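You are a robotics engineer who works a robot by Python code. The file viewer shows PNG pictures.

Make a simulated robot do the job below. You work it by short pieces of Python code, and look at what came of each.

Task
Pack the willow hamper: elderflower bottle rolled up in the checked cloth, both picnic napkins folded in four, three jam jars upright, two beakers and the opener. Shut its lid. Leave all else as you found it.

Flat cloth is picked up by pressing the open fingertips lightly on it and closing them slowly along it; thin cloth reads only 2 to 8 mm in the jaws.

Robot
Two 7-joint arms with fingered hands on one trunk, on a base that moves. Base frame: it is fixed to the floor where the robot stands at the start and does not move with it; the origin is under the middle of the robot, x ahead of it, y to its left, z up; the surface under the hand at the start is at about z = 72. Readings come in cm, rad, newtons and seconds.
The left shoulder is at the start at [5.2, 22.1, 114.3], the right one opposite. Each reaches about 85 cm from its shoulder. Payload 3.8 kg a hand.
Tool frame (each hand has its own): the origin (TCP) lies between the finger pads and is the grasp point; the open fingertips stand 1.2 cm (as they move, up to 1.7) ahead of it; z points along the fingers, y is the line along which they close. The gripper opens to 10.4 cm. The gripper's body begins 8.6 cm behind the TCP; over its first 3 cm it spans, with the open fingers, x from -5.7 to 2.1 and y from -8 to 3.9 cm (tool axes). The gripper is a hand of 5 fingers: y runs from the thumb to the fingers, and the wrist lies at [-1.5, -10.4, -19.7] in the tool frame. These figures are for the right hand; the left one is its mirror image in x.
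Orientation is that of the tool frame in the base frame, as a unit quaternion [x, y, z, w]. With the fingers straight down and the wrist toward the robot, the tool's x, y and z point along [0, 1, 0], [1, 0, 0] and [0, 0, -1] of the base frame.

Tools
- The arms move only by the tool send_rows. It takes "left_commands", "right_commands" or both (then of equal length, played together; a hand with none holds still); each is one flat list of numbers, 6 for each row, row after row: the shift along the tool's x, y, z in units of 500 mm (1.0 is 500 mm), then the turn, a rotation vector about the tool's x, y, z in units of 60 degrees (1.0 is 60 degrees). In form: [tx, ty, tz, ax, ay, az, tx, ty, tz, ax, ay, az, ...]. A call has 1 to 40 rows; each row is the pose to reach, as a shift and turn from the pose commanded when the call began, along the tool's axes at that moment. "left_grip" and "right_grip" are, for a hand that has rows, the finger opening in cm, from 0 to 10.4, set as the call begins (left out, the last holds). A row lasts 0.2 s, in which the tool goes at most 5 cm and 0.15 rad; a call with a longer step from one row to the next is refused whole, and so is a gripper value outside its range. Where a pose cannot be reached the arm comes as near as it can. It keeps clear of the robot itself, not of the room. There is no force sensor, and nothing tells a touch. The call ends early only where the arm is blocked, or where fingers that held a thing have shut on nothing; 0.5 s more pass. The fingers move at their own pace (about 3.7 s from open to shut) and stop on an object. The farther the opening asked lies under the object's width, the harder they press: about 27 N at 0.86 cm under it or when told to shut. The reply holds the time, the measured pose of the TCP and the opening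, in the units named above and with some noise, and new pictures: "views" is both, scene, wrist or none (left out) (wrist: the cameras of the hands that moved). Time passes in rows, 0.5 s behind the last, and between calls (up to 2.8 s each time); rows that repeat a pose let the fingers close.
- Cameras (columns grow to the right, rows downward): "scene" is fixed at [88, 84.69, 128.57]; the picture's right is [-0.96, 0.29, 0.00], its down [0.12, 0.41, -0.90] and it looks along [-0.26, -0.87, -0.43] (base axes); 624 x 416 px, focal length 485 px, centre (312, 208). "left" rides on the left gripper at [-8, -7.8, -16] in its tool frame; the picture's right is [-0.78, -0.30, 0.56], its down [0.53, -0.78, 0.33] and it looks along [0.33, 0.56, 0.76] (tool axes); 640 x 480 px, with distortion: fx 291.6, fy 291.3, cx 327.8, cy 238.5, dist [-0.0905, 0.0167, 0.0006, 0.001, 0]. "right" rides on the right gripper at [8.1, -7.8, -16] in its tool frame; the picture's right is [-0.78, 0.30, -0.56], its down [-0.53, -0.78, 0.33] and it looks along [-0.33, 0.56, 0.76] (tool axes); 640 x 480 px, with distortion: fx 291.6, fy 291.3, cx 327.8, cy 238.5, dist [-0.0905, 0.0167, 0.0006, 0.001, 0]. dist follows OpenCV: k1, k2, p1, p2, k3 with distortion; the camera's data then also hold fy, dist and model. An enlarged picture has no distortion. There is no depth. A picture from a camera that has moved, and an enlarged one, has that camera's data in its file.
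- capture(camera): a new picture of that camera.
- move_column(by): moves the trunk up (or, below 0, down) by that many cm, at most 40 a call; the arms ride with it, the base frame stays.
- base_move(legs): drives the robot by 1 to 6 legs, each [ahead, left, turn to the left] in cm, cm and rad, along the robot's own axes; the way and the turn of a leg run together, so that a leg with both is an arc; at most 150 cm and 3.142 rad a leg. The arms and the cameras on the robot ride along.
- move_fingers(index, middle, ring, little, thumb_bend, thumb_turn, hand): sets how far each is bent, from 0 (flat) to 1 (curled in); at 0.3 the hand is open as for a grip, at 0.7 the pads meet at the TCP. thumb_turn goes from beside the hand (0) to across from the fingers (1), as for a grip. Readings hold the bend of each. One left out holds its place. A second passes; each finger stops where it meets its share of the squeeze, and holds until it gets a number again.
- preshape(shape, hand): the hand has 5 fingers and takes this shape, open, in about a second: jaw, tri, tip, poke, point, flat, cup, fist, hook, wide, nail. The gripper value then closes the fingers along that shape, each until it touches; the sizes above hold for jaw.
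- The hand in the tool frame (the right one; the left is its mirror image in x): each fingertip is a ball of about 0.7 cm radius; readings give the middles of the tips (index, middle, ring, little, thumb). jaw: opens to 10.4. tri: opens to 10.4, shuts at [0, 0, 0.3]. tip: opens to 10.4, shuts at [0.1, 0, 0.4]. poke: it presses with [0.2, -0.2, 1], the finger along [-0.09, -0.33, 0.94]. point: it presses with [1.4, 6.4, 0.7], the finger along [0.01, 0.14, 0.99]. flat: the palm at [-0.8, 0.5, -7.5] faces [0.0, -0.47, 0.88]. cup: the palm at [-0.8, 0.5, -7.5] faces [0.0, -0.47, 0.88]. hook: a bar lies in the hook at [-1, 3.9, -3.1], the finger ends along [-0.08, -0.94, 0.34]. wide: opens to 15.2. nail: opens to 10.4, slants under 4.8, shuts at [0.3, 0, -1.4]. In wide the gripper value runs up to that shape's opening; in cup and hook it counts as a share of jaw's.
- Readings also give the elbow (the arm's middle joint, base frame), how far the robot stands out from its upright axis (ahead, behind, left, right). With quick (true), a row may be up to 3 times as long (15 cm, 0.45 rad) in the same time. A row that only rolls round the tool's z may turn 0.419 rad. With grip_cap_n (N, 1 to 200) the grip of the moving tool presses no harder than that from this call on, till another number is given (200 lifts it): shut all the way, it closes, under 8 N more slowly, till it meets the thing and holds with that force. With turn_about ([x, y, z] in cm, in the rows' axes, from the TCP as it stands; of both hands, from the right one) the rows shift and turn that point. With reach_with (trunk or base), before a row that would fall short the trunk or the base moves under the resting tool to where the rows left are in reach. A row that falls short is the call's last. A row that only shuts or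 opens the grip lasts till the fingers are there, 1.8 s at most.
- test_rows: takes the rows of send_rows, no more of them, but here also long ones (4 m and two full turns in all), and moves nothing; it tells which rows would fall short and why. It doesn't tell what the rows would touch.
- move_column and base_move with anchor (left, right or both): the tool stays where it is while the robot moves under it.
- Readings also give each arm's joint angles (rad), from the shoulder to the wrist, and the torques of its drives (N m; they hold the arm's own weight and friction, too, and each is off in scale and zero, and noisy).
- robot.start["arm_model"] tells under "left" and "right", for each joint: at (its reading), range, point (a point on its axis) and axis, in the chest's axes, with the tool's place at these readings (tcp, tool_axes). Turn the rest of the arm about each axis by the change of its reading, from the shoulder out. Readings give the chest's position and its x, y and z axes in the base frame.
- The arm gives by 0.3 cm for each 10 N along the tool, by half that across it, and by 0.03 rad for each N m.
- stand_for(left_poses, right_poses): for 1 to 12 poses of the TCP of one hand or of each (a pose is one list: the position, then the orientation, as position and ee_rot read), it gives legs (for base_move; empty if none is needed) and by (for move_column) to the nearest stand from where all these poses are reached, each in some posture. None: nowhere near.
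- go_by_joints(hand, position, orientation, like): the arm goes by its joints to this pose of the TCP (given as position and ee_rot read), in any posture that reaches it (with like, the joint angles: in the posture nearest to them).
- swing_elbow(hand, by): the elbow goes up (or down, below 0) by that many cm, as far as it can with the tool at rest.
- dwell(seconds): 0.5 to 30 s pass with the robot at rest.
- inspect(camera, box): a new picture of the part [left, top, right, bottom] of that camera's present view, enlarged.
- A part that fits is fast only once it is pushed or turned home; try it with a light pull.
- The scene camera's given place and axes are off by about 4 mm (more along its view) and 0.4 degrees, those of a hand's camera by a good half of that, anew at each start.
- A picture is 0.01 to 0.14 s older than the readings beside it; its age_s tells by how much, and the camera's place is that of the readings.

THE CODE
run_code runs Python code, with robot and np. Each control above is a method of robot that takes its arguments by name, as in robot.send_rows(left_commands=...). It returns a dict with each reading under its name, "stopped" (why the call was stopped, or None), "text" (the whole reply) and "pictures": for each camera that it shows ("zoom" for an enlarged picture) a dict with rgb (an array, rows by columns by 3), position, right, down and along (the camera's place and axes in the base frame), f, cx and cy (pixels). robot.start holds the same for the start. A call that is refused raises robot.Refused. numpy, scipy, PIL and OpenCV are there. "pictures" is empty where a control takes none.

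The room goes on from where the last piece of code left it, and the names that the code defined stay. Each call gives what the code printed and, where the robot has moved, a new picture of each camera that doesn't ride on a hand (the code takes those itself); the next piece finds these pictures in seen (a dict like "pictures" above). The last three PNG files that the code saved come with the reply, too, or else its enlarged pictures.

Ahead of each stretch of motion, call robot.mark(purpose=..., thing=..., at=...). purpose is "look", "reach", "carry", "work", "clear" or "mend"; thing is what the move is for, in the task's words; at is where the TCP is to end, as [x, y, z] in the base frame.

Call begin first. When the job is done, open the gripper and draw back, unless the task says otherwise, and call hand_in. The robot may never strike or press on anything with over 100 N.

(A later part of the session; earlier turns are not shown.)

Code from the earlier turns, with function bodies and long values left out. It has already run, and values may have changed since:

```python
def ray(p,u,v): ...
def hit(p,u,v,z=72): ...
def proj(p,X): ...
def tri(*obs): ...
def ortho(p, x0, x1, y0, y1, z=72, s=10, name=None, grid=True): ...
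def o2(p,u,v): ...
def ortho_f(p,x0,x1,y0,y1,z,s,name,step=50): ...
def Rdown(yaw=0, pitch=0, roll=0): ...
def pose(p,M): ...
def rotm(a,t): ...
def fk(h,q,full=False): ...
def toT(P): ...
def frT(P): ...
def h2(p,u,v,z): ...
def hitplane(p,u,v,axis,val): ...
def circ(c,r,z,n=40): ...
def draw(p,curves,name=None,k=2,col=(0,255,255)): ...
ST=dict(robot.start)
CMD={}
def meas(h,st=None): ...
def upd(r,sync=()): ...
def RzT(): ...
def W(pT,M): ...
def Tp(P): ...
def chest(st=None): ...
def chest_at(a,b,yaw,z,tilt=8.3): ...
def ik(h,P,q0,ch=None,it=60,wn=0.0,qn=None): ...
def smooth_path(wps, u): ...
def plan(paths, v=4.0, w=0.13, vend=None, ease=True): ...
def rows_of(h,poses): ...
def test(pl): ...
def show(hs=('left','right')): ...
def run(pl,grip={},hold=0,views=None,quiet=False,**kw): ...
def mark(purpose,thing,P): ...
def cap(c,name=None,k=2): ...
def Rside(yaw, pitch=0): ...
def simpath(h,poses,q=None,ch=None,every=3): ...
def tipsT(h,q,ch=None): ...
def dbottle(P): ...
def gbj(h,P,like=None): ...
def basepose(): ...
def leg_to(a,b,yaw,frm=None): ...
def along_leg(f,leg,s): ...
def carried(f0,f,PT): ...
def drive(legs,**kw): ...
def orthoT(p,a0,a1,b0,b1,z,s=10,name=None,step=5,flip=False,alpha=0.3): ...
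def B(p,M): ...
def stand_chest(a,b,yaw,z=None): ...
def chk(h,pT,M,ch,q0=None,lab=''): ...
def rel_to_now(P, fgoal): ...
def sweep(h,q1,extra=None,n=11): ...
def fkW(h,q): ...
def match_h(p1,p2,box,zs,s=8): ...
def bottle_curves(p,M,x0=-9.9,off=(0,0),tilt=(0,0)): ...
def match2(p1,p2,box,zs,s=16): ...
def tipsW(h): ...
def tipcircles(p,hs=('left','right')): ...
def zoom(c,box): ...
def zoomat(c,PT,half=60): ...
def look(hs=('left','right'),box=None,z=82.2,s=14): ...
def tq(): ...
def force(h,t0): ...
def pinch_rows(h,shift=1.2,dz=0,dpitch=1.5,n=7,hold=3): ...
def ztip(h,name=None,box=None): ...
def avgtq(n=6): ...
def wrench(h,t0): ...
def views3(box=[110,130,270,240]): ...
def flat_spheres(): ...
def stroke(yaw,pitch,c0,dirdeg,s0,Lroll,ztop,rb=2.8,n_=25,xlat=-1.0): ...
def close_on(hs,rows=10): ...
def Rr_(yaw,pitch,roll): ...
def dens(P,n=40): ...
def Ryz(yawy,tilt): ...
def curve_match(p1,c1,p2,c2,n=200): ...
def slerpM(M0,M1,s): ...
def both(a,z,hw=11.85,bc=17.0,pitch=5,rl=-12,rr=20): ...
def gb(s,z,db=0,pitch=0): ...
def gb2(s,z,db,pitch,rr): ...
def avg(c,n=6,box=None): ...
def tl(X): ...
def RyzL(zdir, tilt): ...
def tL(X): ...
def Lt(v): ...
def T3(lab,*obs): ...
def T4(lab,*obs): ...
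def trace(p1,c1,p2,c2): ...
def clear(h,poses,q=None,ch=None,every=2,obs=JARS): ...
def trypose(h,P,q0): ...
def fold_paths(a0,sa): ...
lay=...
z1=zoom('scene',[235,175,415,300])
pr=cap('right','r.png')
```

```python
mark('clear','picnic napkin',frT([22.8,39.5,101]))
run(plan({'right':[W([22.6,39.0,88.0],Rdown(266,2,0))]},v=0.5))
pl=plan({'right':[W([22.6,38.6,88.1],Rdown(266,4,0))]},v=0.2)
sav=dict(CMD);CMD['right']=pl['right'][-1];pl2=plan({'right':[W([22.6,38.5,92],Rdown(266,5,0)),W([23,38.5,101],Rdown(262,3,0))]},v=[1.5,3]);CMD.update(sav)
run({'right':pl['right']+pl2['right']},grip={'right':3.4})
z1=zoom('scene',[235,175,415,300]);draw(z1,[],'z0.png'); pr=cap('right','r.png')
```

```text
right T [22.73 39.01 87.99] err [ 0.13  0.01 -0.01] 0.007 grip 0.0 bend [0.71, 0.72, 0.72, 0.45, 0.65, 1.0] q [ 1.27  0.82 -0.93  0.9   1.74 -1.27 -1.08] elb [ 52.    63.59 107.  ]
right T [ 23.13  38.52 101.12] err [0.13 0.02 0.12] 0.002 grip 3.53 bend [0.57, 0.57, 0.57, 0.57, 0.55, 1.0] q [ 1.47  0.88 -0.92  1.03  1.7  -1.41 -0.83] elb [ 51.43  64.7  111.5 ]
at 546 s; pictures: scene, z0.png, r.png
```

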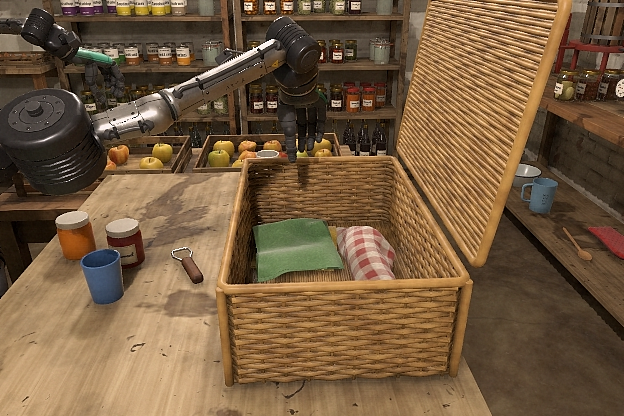

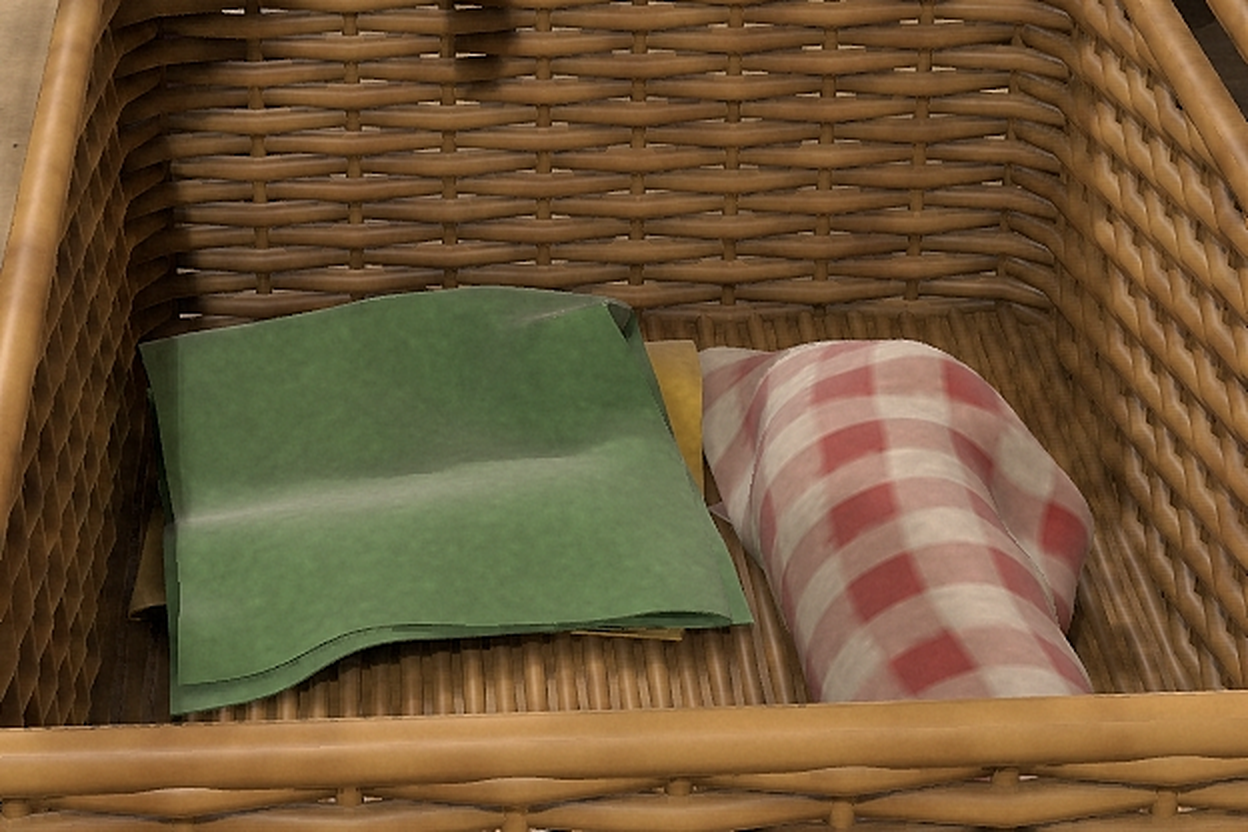

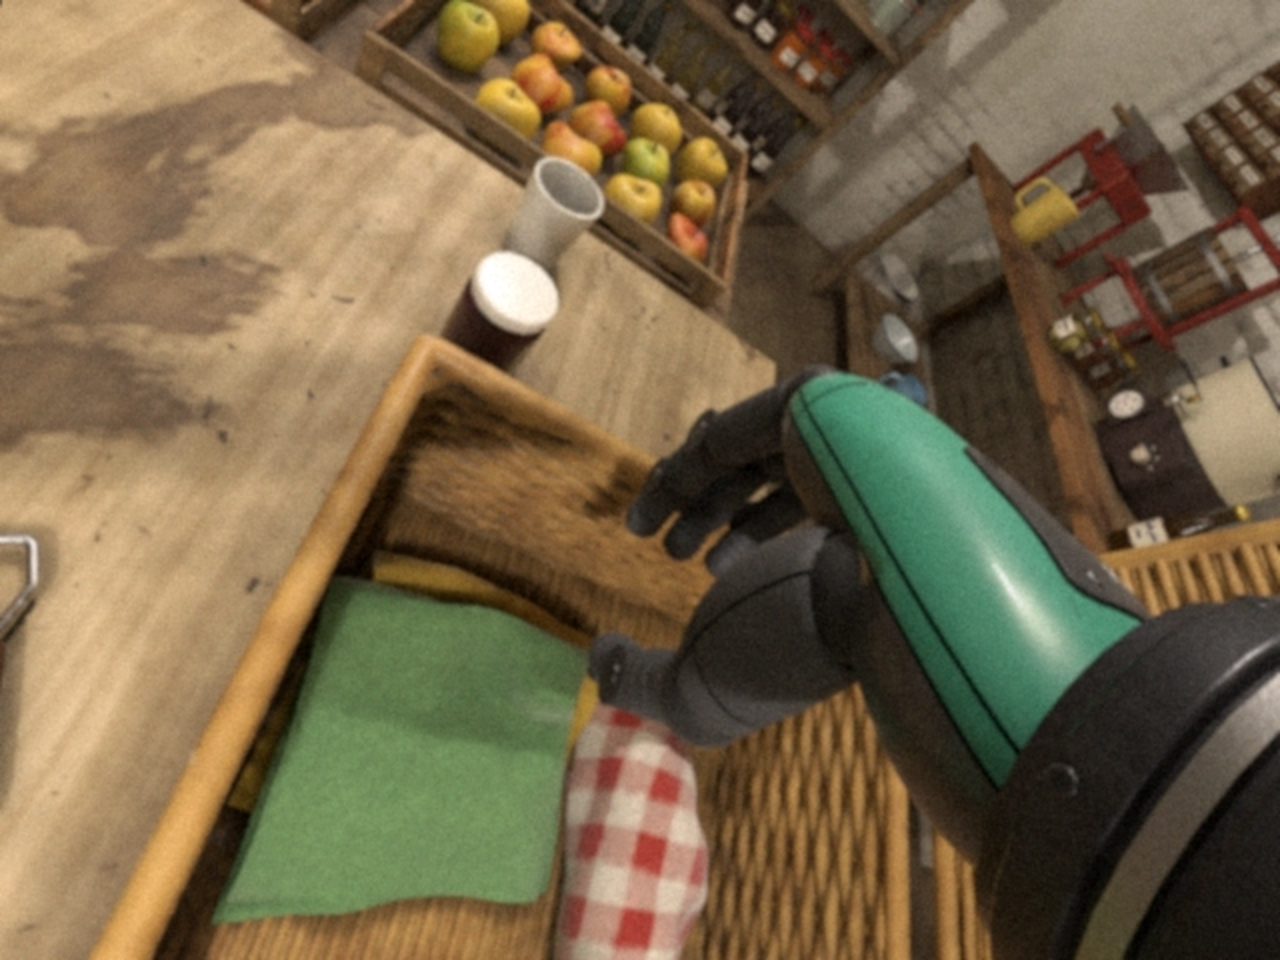

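```python
def circ(a,b,z,r,n=40):
    t=np.linspace(0,2*np.pi,n);return np.array([frT([a+r*np.cos(x),b+r*np.sin(x),z]) for x in t])
zj=zoom('right',[200,70,330,200]);print(h2(pr,517,288,89.3).round(1),h2(pr,568,188,89.1).round(1))
draw(zj,[circ(28.7,17.8,89.3,2.8),circ(28.7,17.8,87.8,3),circ(28.4,5.3,89.1,3)],'z0.png')
pl=plan({'right':[W([25.5,29,102],Rdown(240,2,0)),W([28.3,19,99],Rdown(218,0,0)),W([28.9,17.6,95],Rdown(215,0,0))]},v=[4,3.5,2]);test(pl);clear('right',pl['right'])
```

```text
[29.5 17.6 89.3] [29.2  5.1 89.1]
10 rows: every row is in reach
0 [ 1.47  0.88 -0.93  1.06  1.68 -1.38 -0.76] e0.0 elb [ 51.5  64.5 111.4] wr [ 23.8  49.  120.4] cam [ 32.8  44.5 116.9] quince 33.8 red 29.3 blue 23.9
2 [ 1.49  0.85 -1.    1.25  1.5  -1.24 -0.31] e0.0 elb [ 51.2  63.7 111.5] wr [ 28.   42.4 121.3] cam [ 35.7  35.9 117.7] quince 33.3 red 28.6 blue 23.7
4 [ 1.54  0.74 -1.1   1.32  1.25 -1.21  0.15] e0.0 elb [ 50.6  60.3 111.8] wr [ 32.2  34.5 120.9] cam [ 38.   26.4 117.3] quince 31.5 red 26.8 blue 23.2
6 [ 1.56  0.57 -1.2   1.28  1.04 -1.24  0.54] e0.0 elb [ 50.4  55.2 111.7] wr [ 35.6  26.6 118.7] cam [ 39.4  17.4 115. ] quince 28.7 red 24.4 blue 22.4
8 [ 1.52  0.53 -1.24  1.27  0.97 -1.21  0.64] e0.0 elb [ 50.6  54.3 110.4] wr [ 36.6  24.9 115.4] cam [ 39.9  15.5 111.6] quince 26.9 red 22.7 blue 21.1
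9 [ 1.51  0.53 -1.24  1.27  0.96 -1.2   0.64] e0.0 elb [ 50.6  54.3 110.2] wr [ 36.6  24.8 114.7] cam [ 39.9  15.4 111. ] quince 26.6 red 22.4 blue 20.9
at 546 s; pictures: scene, z0.png
```

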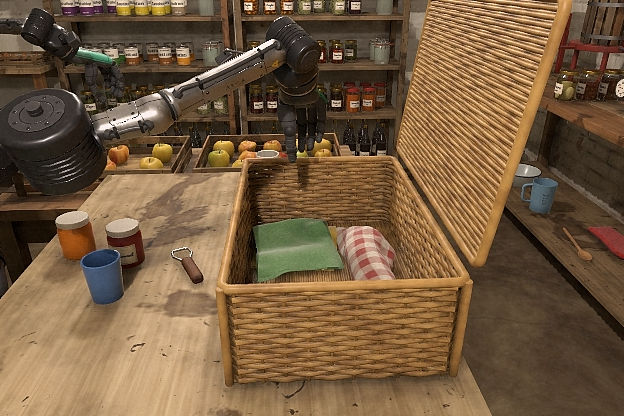

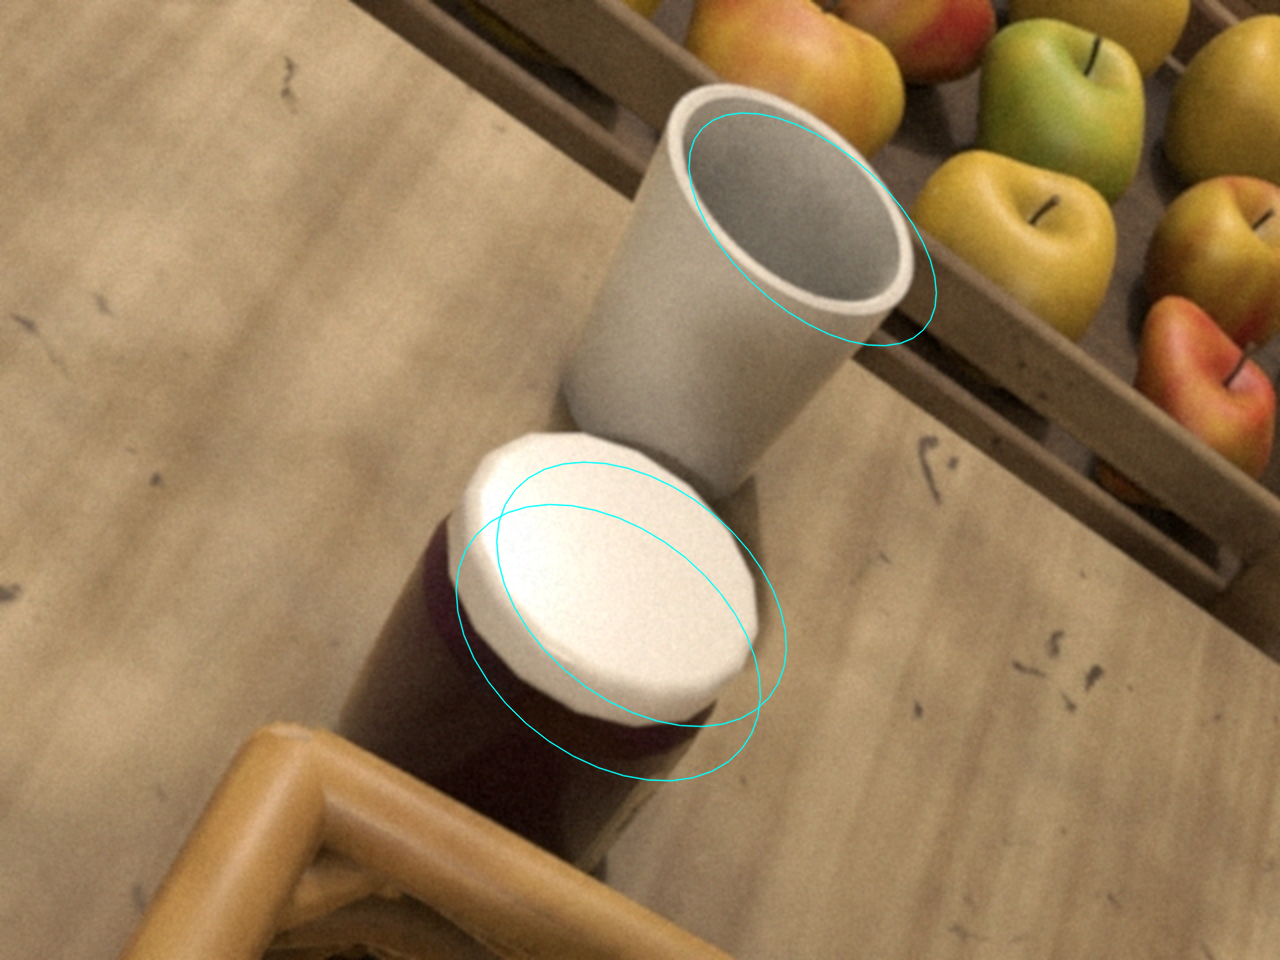

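```python
def gpose(a,b,z,yaw,pitch=0,roll=0,off=0.55):
    M=Rdown(yaw,pitch,roll);return W(np.array([a,b,z])+off*M[:,0],M)
mark('reach','jam jar (damson)',frT([29.7,17.15,88]))
run(plan({'right':[W([25.5,29,102],Rdown(240,2,0)),W([29,18.7,99],Rdown(218,0,0)),gpose(29.4,17.6,94,215)]},v=[4,3.5,2]),grip={'right':7.8})
pr=cap('right','r.png');zj2=zoom('right',[220,220,420,400])
draw(zj2,[circ(29.4,17.6,89.3,2.8),circ(29.4,17.6,88,2.85),circ(29.4,17.6,82,2.95)],'z0.png');print(ST['right_fingertips'])
```

```text
right T [29.88 17.11 94.03] err [ 0.16 -0.04  0.03] 0.005 grip 7.59 bend [0.4, 0.4, 0.4, 0.4, 0.42, 0.99] q [ 1.49  0.53 -1.24  1.3   0.94 -1.2   0.67] elb [ 50.73  54.18 109.59]
[[0.58, 4.66, 0.34], [-1.11, 4.64, 0.41], [-2.86, 4.7, -0.01], [-4.24, 4.83, -1.35], [0.03, -4.72, 0.26]]
at 549 s; pictures: scene, r.png, z0.png
```

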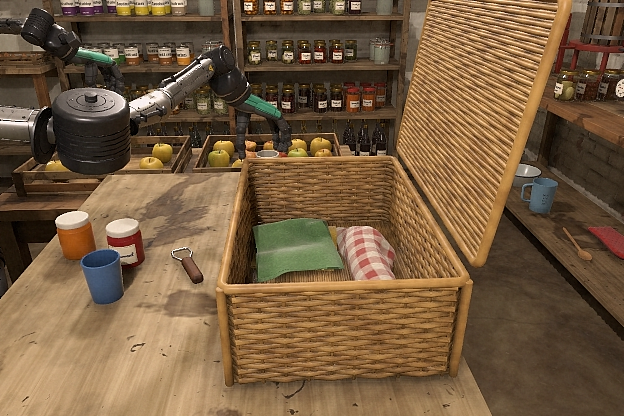

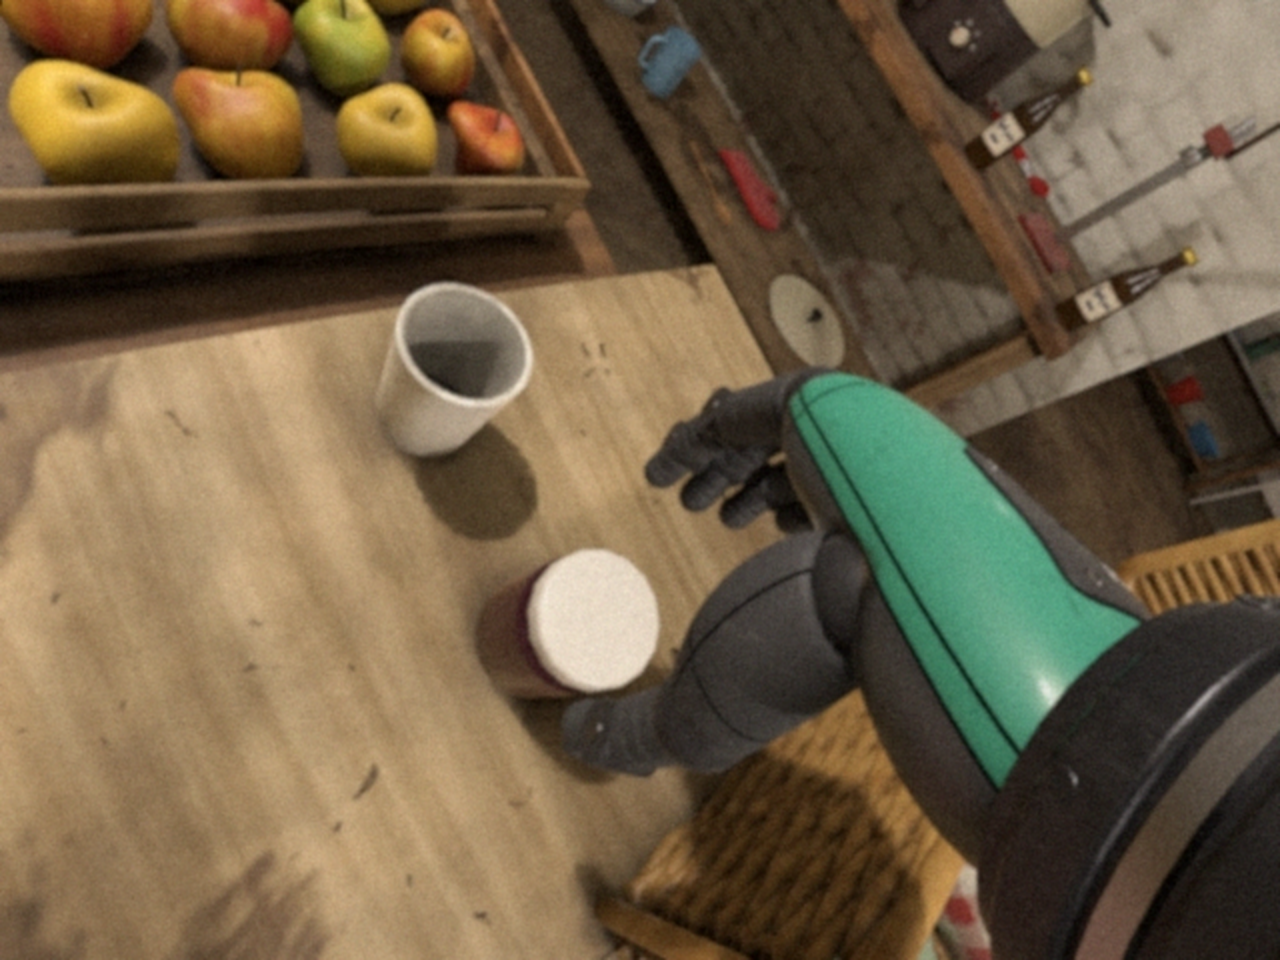

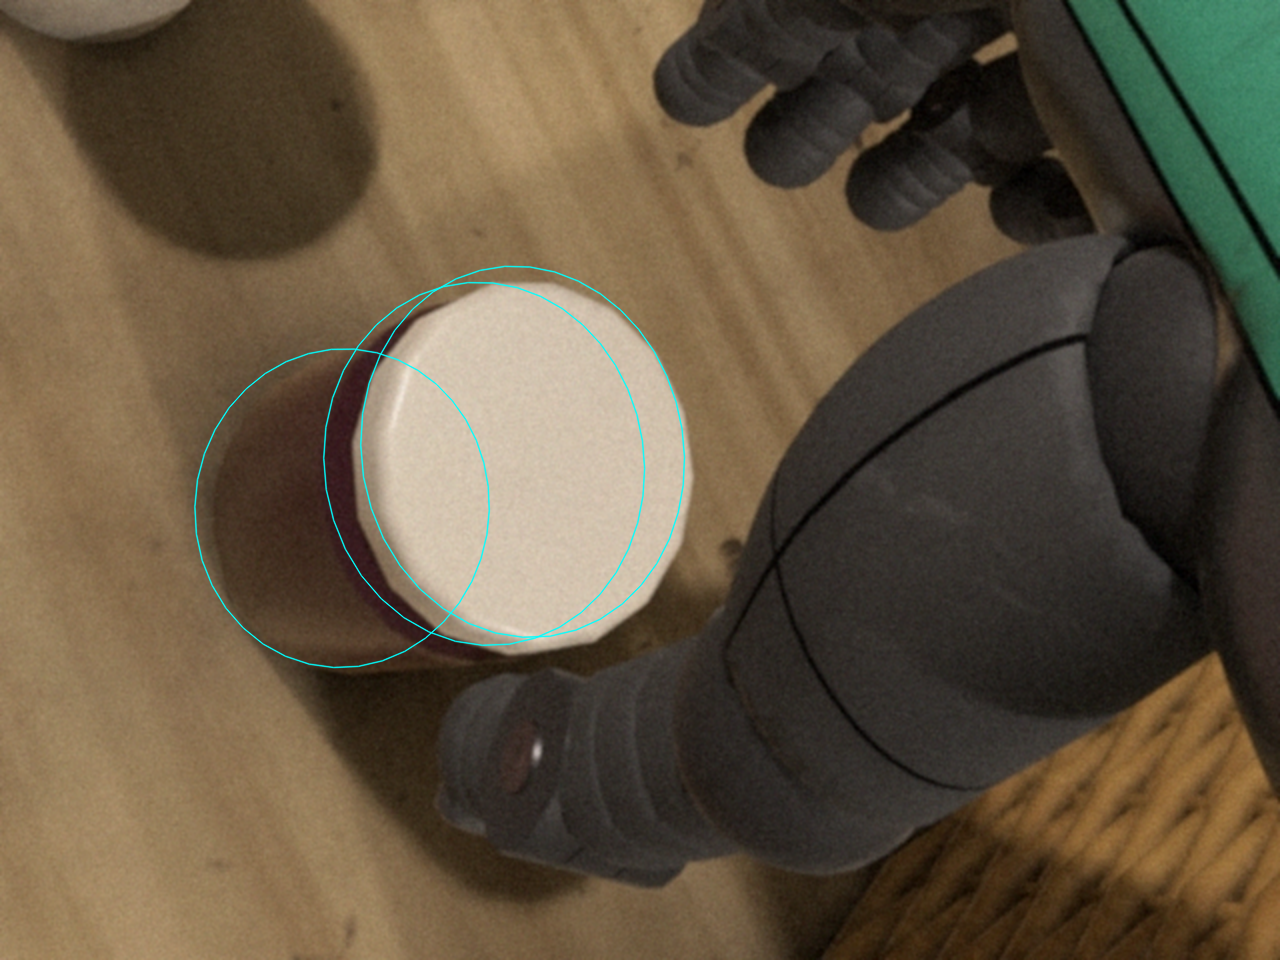

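```python
T4('lid',o2(zj,620,563),o2(zj2,537,462));c=h2(zj2,537,462,89.3);print(c.round(2), h2(pr,464,343,89.1).round(1))
run(plan({'right':[gpose(c[0]-0.1,c[1],87.4,215)]},v=2.0))
run({'right':[CMD['right']]*5},grip={'right':4.5})
print(ST['right_fingertips']);pr=cap('right','r.png')
```

```text
lid [29.5 17.8 89.5] [0.12, 0.12]
[29.48 17.88 89.3 ] [29.2  5.3 89.1]
right T [29.82 17.44 87.47] err [0.12 0.02 0.07] 0.003 grip 7.59 bend [0.4, 0.4, 0.4, 0.4, 0.42, 0.99] q [ 1.38  0.53 -1.26  1.28  0.86 -1.09  0.7 ] elb [ 51.34  54.63 106.8 ]
right T [29.78 17.4  87.47] err [ 0.09 -0.02  0.07] 0.003 grip 4.75 bend [0.51, 0.49, 0.53, 0.55, 0.53, 1.0] q [ 1.38  0.53 -1.26  1.27  0.86 -1.09  0.7 ] elb [ 51.36  54.52 106.78]
[[0.62, 3.1, 0.36], [-1.02, 3.4, 0.49], [-2.68, 2.94, -0.04], [-4.21, 2.86, -1.15], [0.01, -2.91, 0.31]]
at 552 s; pictures: scene, r.png
```

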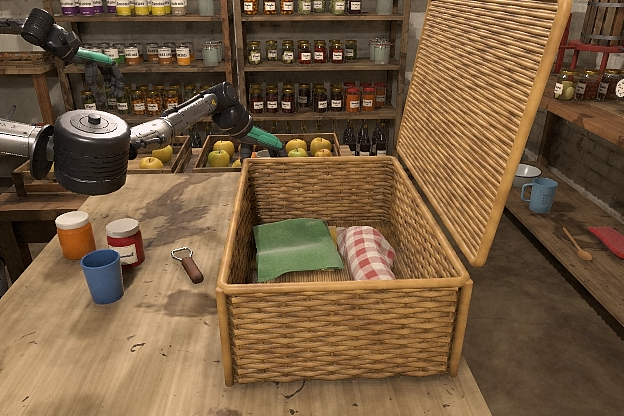

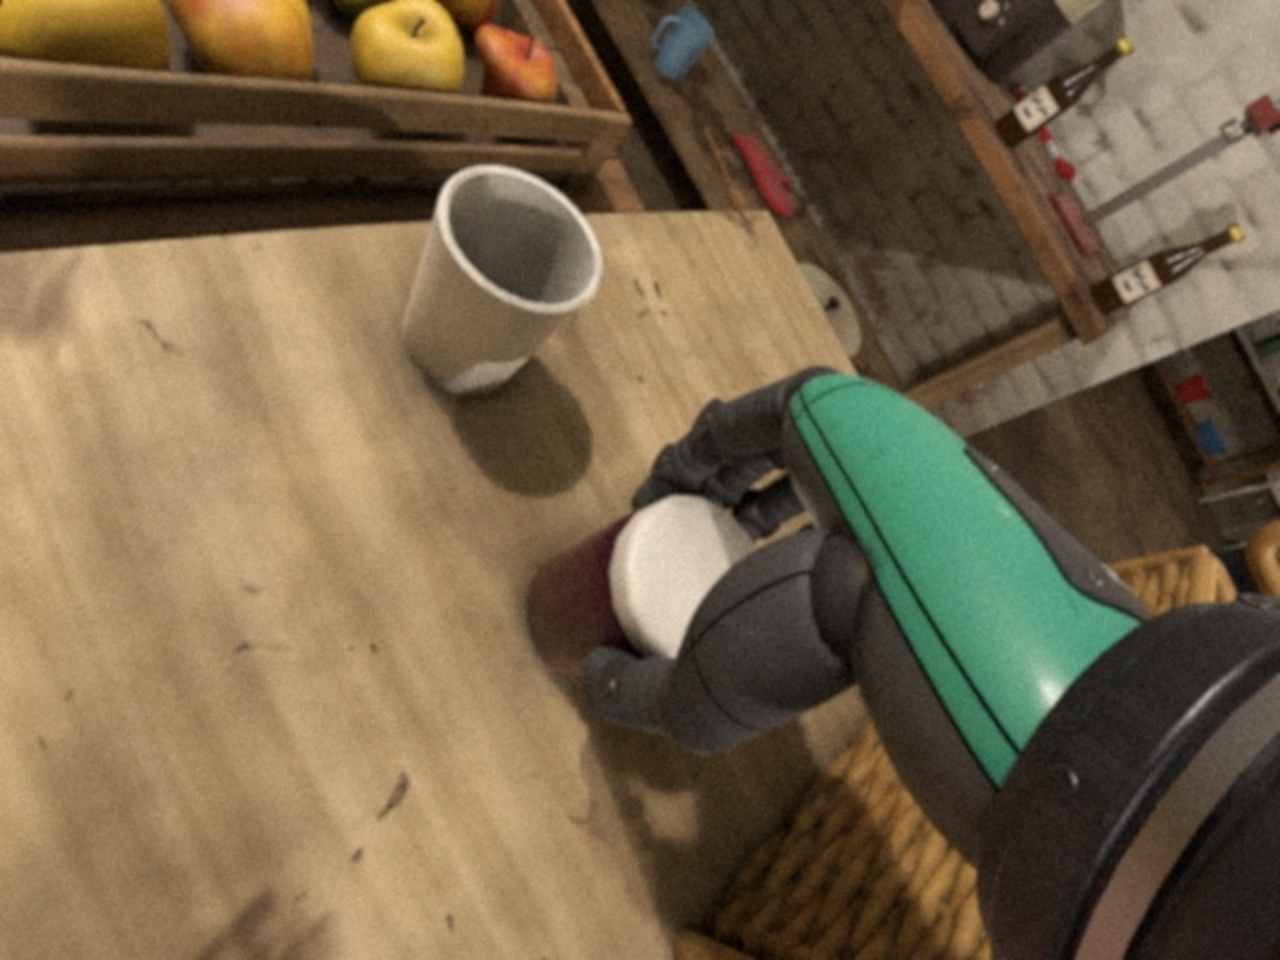

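```python
mark('carry','jam jar (damson)',frT([20.7,52.7,88.2]))
run({'right':[CMD['right']]*2+plan({'right':[gpose(29.4,17.9,92,215)]},v=2.0)['right']},grip={'right':3.8})
print(ST['right_fingertips']);pr=cap('right','r.png')
path=[gpose(29,19.5,102,213),gpose(26.5,30,106.5,203),gpose(22,48,105.5,187),gpose(20.8,53.4,99,181),gpose(20.8,53.5,92,180)]
pl=plan({'right':path},v=[3.5,4,4,3.5,2.5]);test(pl);clear('right',pl['right'],every=3)
```

```text
right T [29.8  17.46 92.01] err [0.09 0.01 0.01] 0.005 grip 4.36 bend [0.52, 0.49, 0.53, 0.56, 0.55, 1.0] q [ 1.46  0.54 -1.25  1.31  0.92 -1.17  0.68] elb [ 50.8   54.71 108.81]
[[0.55, 2.97, 0.36], [-1.02, 3.4, 0.49], [-2.79, 3.03, 0.0], [-4.25, 2.72, -1.2], [0.03, -2.86, 0.3]]
18 rows: every row is in reach
0 [ 1.47  0.54 -1.25  1.31  0.93 -1.19  0.68] e0.0 elb [ 50.7  54.6 109.2] wr [ 37.4  24.7 112.8] cam [ 40.7  15.3 109.1] quince 25.7 red 21.3 blue 19.9
3 [ 1.61  0.57 -1.18  1.32  1.01 -1.36  0.65] e0.0 elb [ 50.2  55.2 113.1] wr [ 37.2  26.4 122.4] cam [ 40.1  16.9 118.7] quince 29.9 red 25.9 blue 23.9
6 [ 1.64  0.8  -1.13  1.47  1.04 -1.47  0.7 ] e0.0 elb [ 50.7  62.1 114.2] wr [ 35.7  35.3 126.2] cam [ 36.9  25.4 122.5] quince 34.2 red 29.9 blue 25.9
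9 [ 1.6   1.05 -1.09  1.54  1.06 -1.46  0.71] e0.0 elb [ 52.8  68.9 114. ] wr [ 33.5  44.9 125.8] cam [ 33.1  35.  122.1] quince 37.7 red 33.1 blue 28.0
12 [ 1.52  1.23 -1.09  1.54  1.07 -1.38  0.72] e0.0 elb [ 55.6  73.7 113.6] wr [ 31.6  53.1 122.8] cam [ 29.5  43.4 119.1] quince 40.0 red 35.1 blue 29.7
15 [ 1.37  1.29 -1.16  1.56  1.01 -1.2   0.83] e0.0 elb [ 56.8  75.1 112.2] wr [ 31.2  54.5 114.7] cam [ 28.6  44.9 111. ] quince 38.1 red 30.9 blue 27.2
17 [ 1.33  1.29 -1.18  1.56  0.99 -1.13  0.87] e0.0 elb [ 56.9  75.1 111.6] wr [ 31.2  54.5 111.7] cam [ 28.6  44.8 108. ] quince 37.0 red 28.9 blue 25.7
at 554 s; pictures: scene, r.png
```

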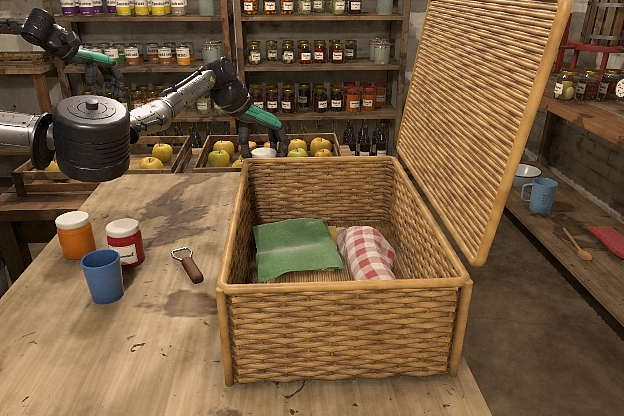

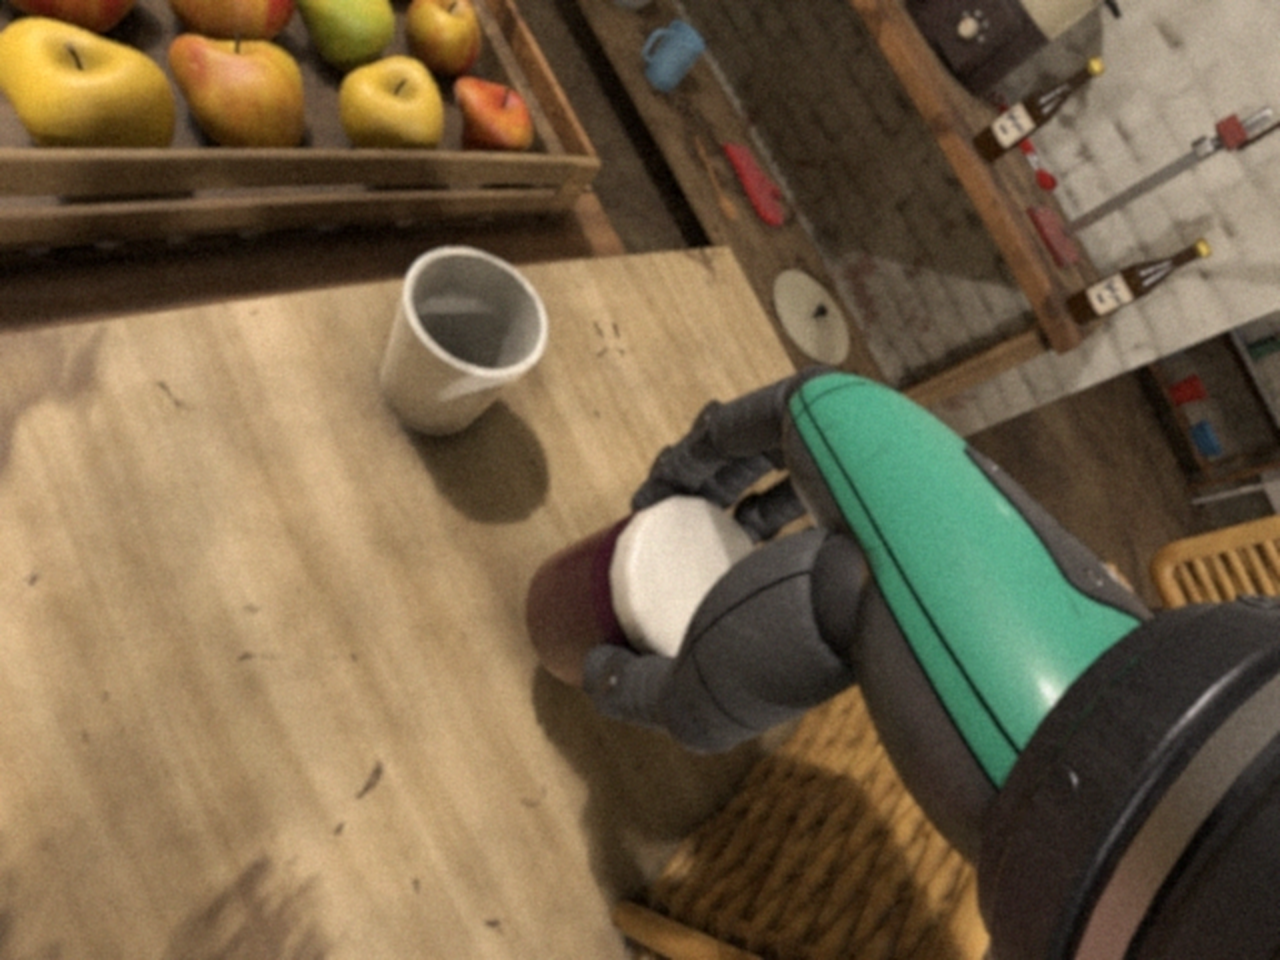

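```python
run(pl);t0=tq()
z1=zoom('scene',[235,175,415,300]);draw(z1,[],'z0.png'); pr=cap('right')
draw(pr,[circ(20.9,53.5,83,2.9),circ(20.9,59.9,83,2.9),circ(20.9,66.3,83,2.9)],'r.png')
```

```text
right T [20.88 52.98 91.99] err [ 0.08  0.03 -0.01] 0.002 grip 4.32 bend [0.52, 0.49, 0.53, 0.56, 0.55, 1.0] q [ 1.33  1.29 -1.19  1.56  0.99 -1.13  0.88] elb [ 56.99  75.18 111.71]
at 558 s; pictures: scene, z0.png, r.png
```

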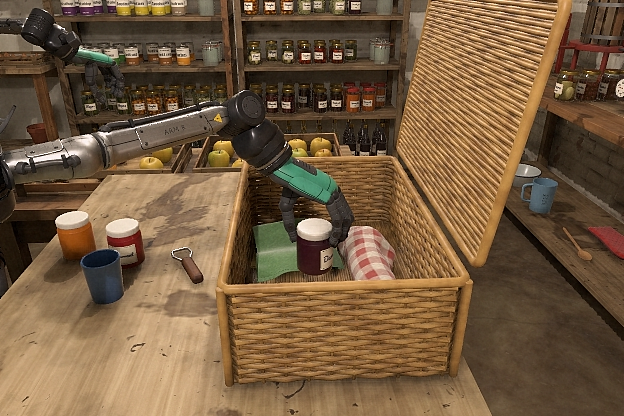

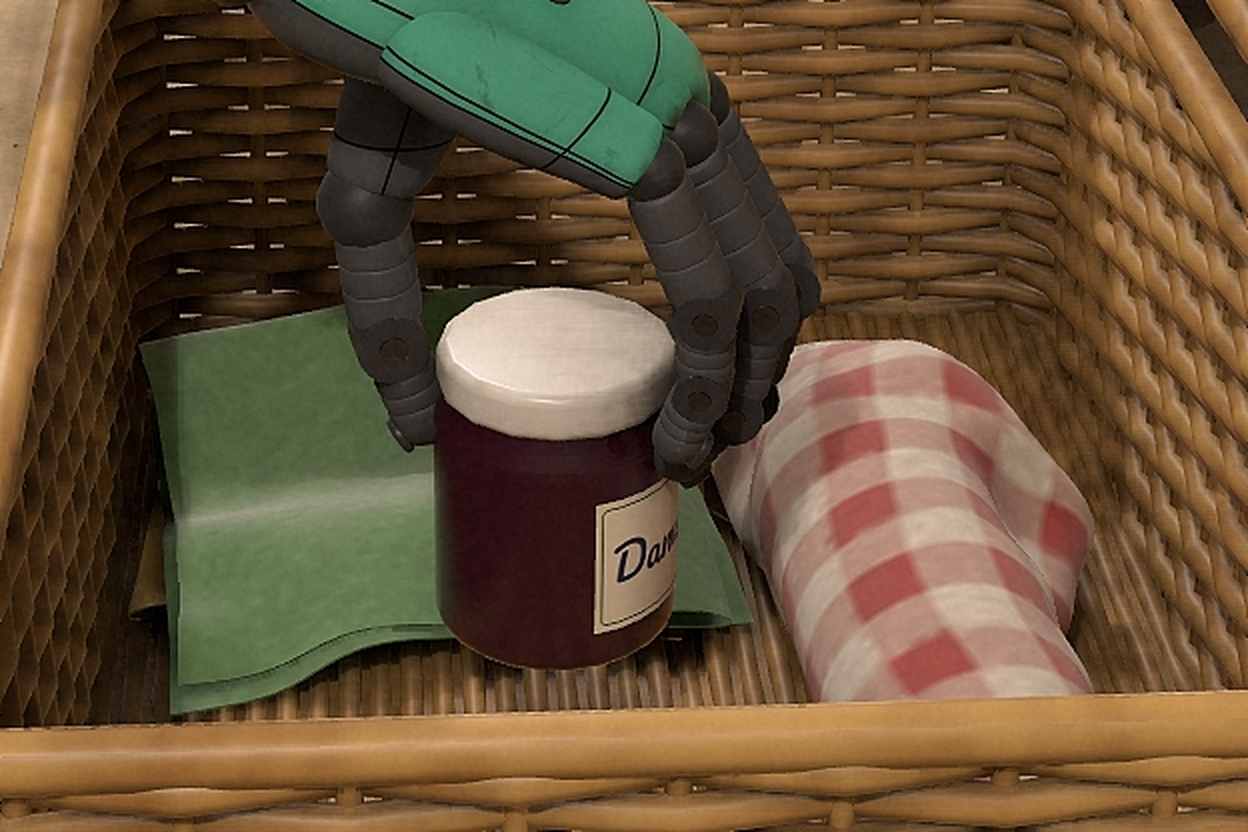

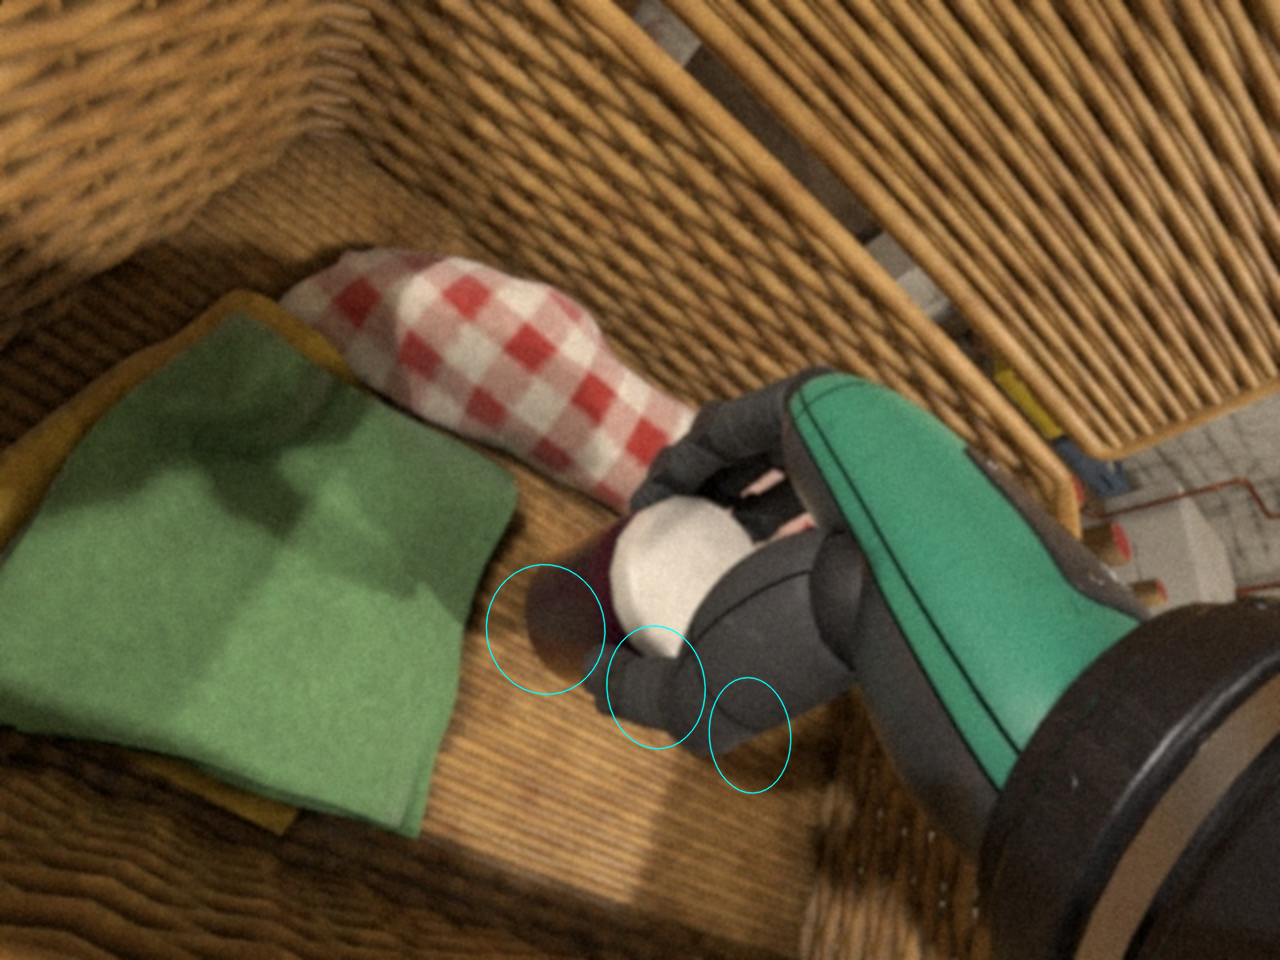

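```python
print('end wall',[h2(pr,*uv,83).round(1) for uv in [(802,950),(820,830)]],'front wall',[h2(pr,*uv,83).round(1) for uv in [(800,955),(500,890),(300,835)]],'rim',[h2(pr,*uv,97.3).round(1) for uv in [(1065,500),(1065,530)]])
run(plan({'right':[gpose(20.8,53.1,89.3,180),gpose(20.8,53.1,88.15,180)]},v=[1.5,0.6]));print(force('right',t0).round(1))
z1=zoom('scene',[235,175,415,300]);draw(z1,[],'z0.png')
```

```text
end wall [array([29.7, 72.6, 83. ]), array([24. , 72.5, 83. ])] front wall [array([30. , 72.5, 83. ]), array([31. , 55.9, 83. ]), array([31.5, 48.2, 83. ])] rim [array([ 7.5, 71.4, 97.3]), array([ 9.6, 71. , 97.3])]
right T [20.9  52.52 88.3 ] err [ 0.1  -0.03  0.15] 0.003 grip 4.32 bend [0.52, 0.49, 0.53, 0.56, 0.55, 1.0] q [ 1.27  1.27 -1.21  1.54  0.95 -1.06  0.92] elb [ 56.72  74.8  110.69]
[-1.1 -1.9  2.2]
at 560 s; pictures: scene, z0.png
```

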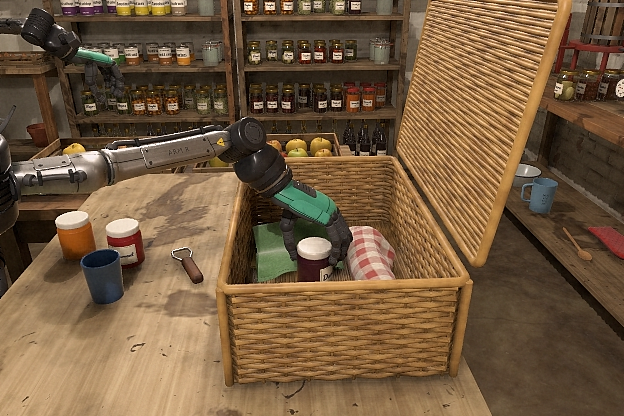

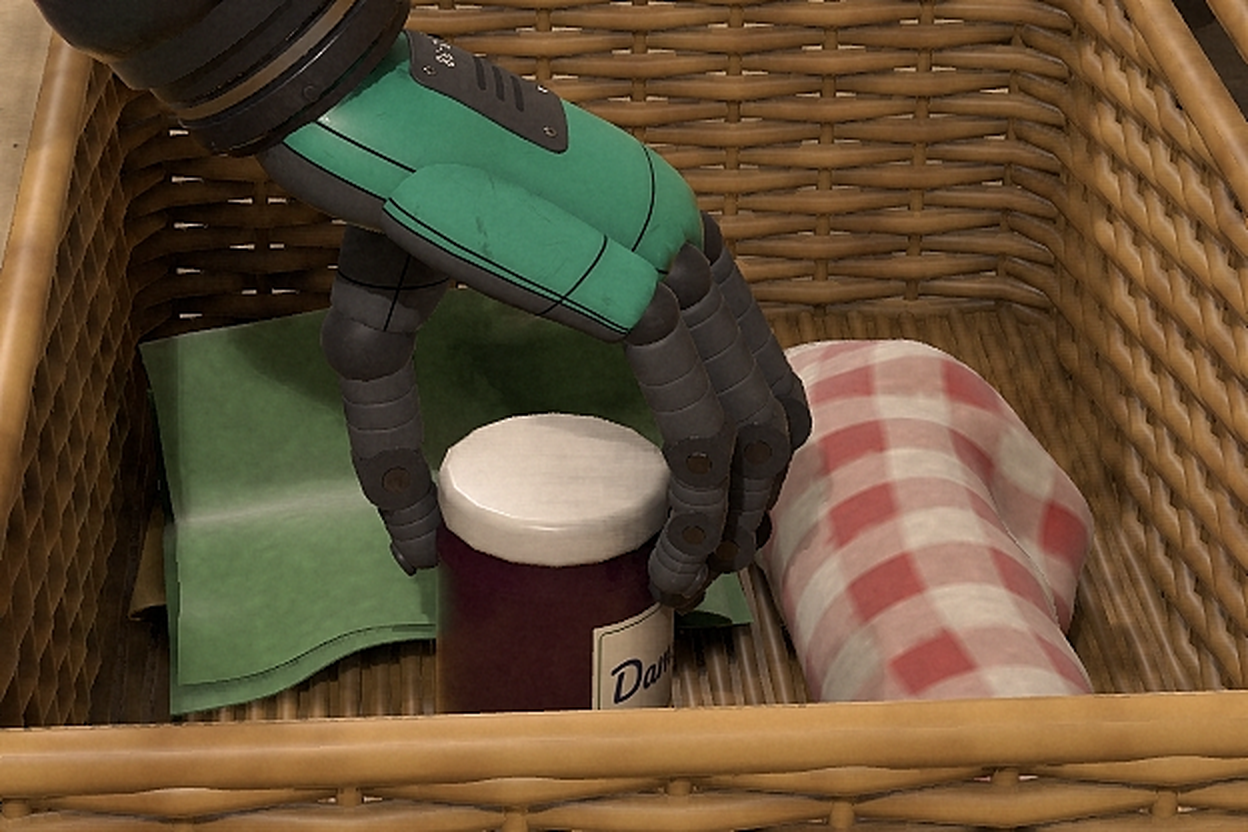

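```python
run(plan({'right':[gpose(20.8,53.1,87.95,180)]},v=0.5));print(force('right',t0).round(1))
mark('clear','jam jar (damson)',frT([21,52.6,102]))
run({'right':[gpose(20.8,53.1,88.1,180)]*4+plan({'right':[gpose(20.9,53.1,93,180),gpose(23,52.5,101.5,183)]},v=[1.8,3.5])['right']},grip={'right':7.0})
z1=zoom('scene',[235,175,415,300]);draw(z1,[],'z0.png'); pr=cap('right','r.png')
```

```text
right T [20.92 52.53 88.27] err [ 0.12 -0.02  0.32] 0.002 grip 4.36 bend [0.52, 0.49, 0.53, 0.56, 0.55, 1.0] q [ 1.27  1.27 -1.21  1.54  0.94 -1.06  0.93] elb [ 56.84  74.82 110.77]
[-3.4 -3.   4.6]
right T [ 23.23  51.99 101.5 ] err [0.2  0.04 0.  ] 0.002 grip 7.13 bend [0.43, 0.43, 0.43, 0.43, 0.43, 0.99] q [ 1.44  1.32 -1.05  1.65  1.07 -1.35  0.77] elb [ 57.17  75.61 113.3 ]
at 563 s; pictures: scene, z0.png, r.png
```

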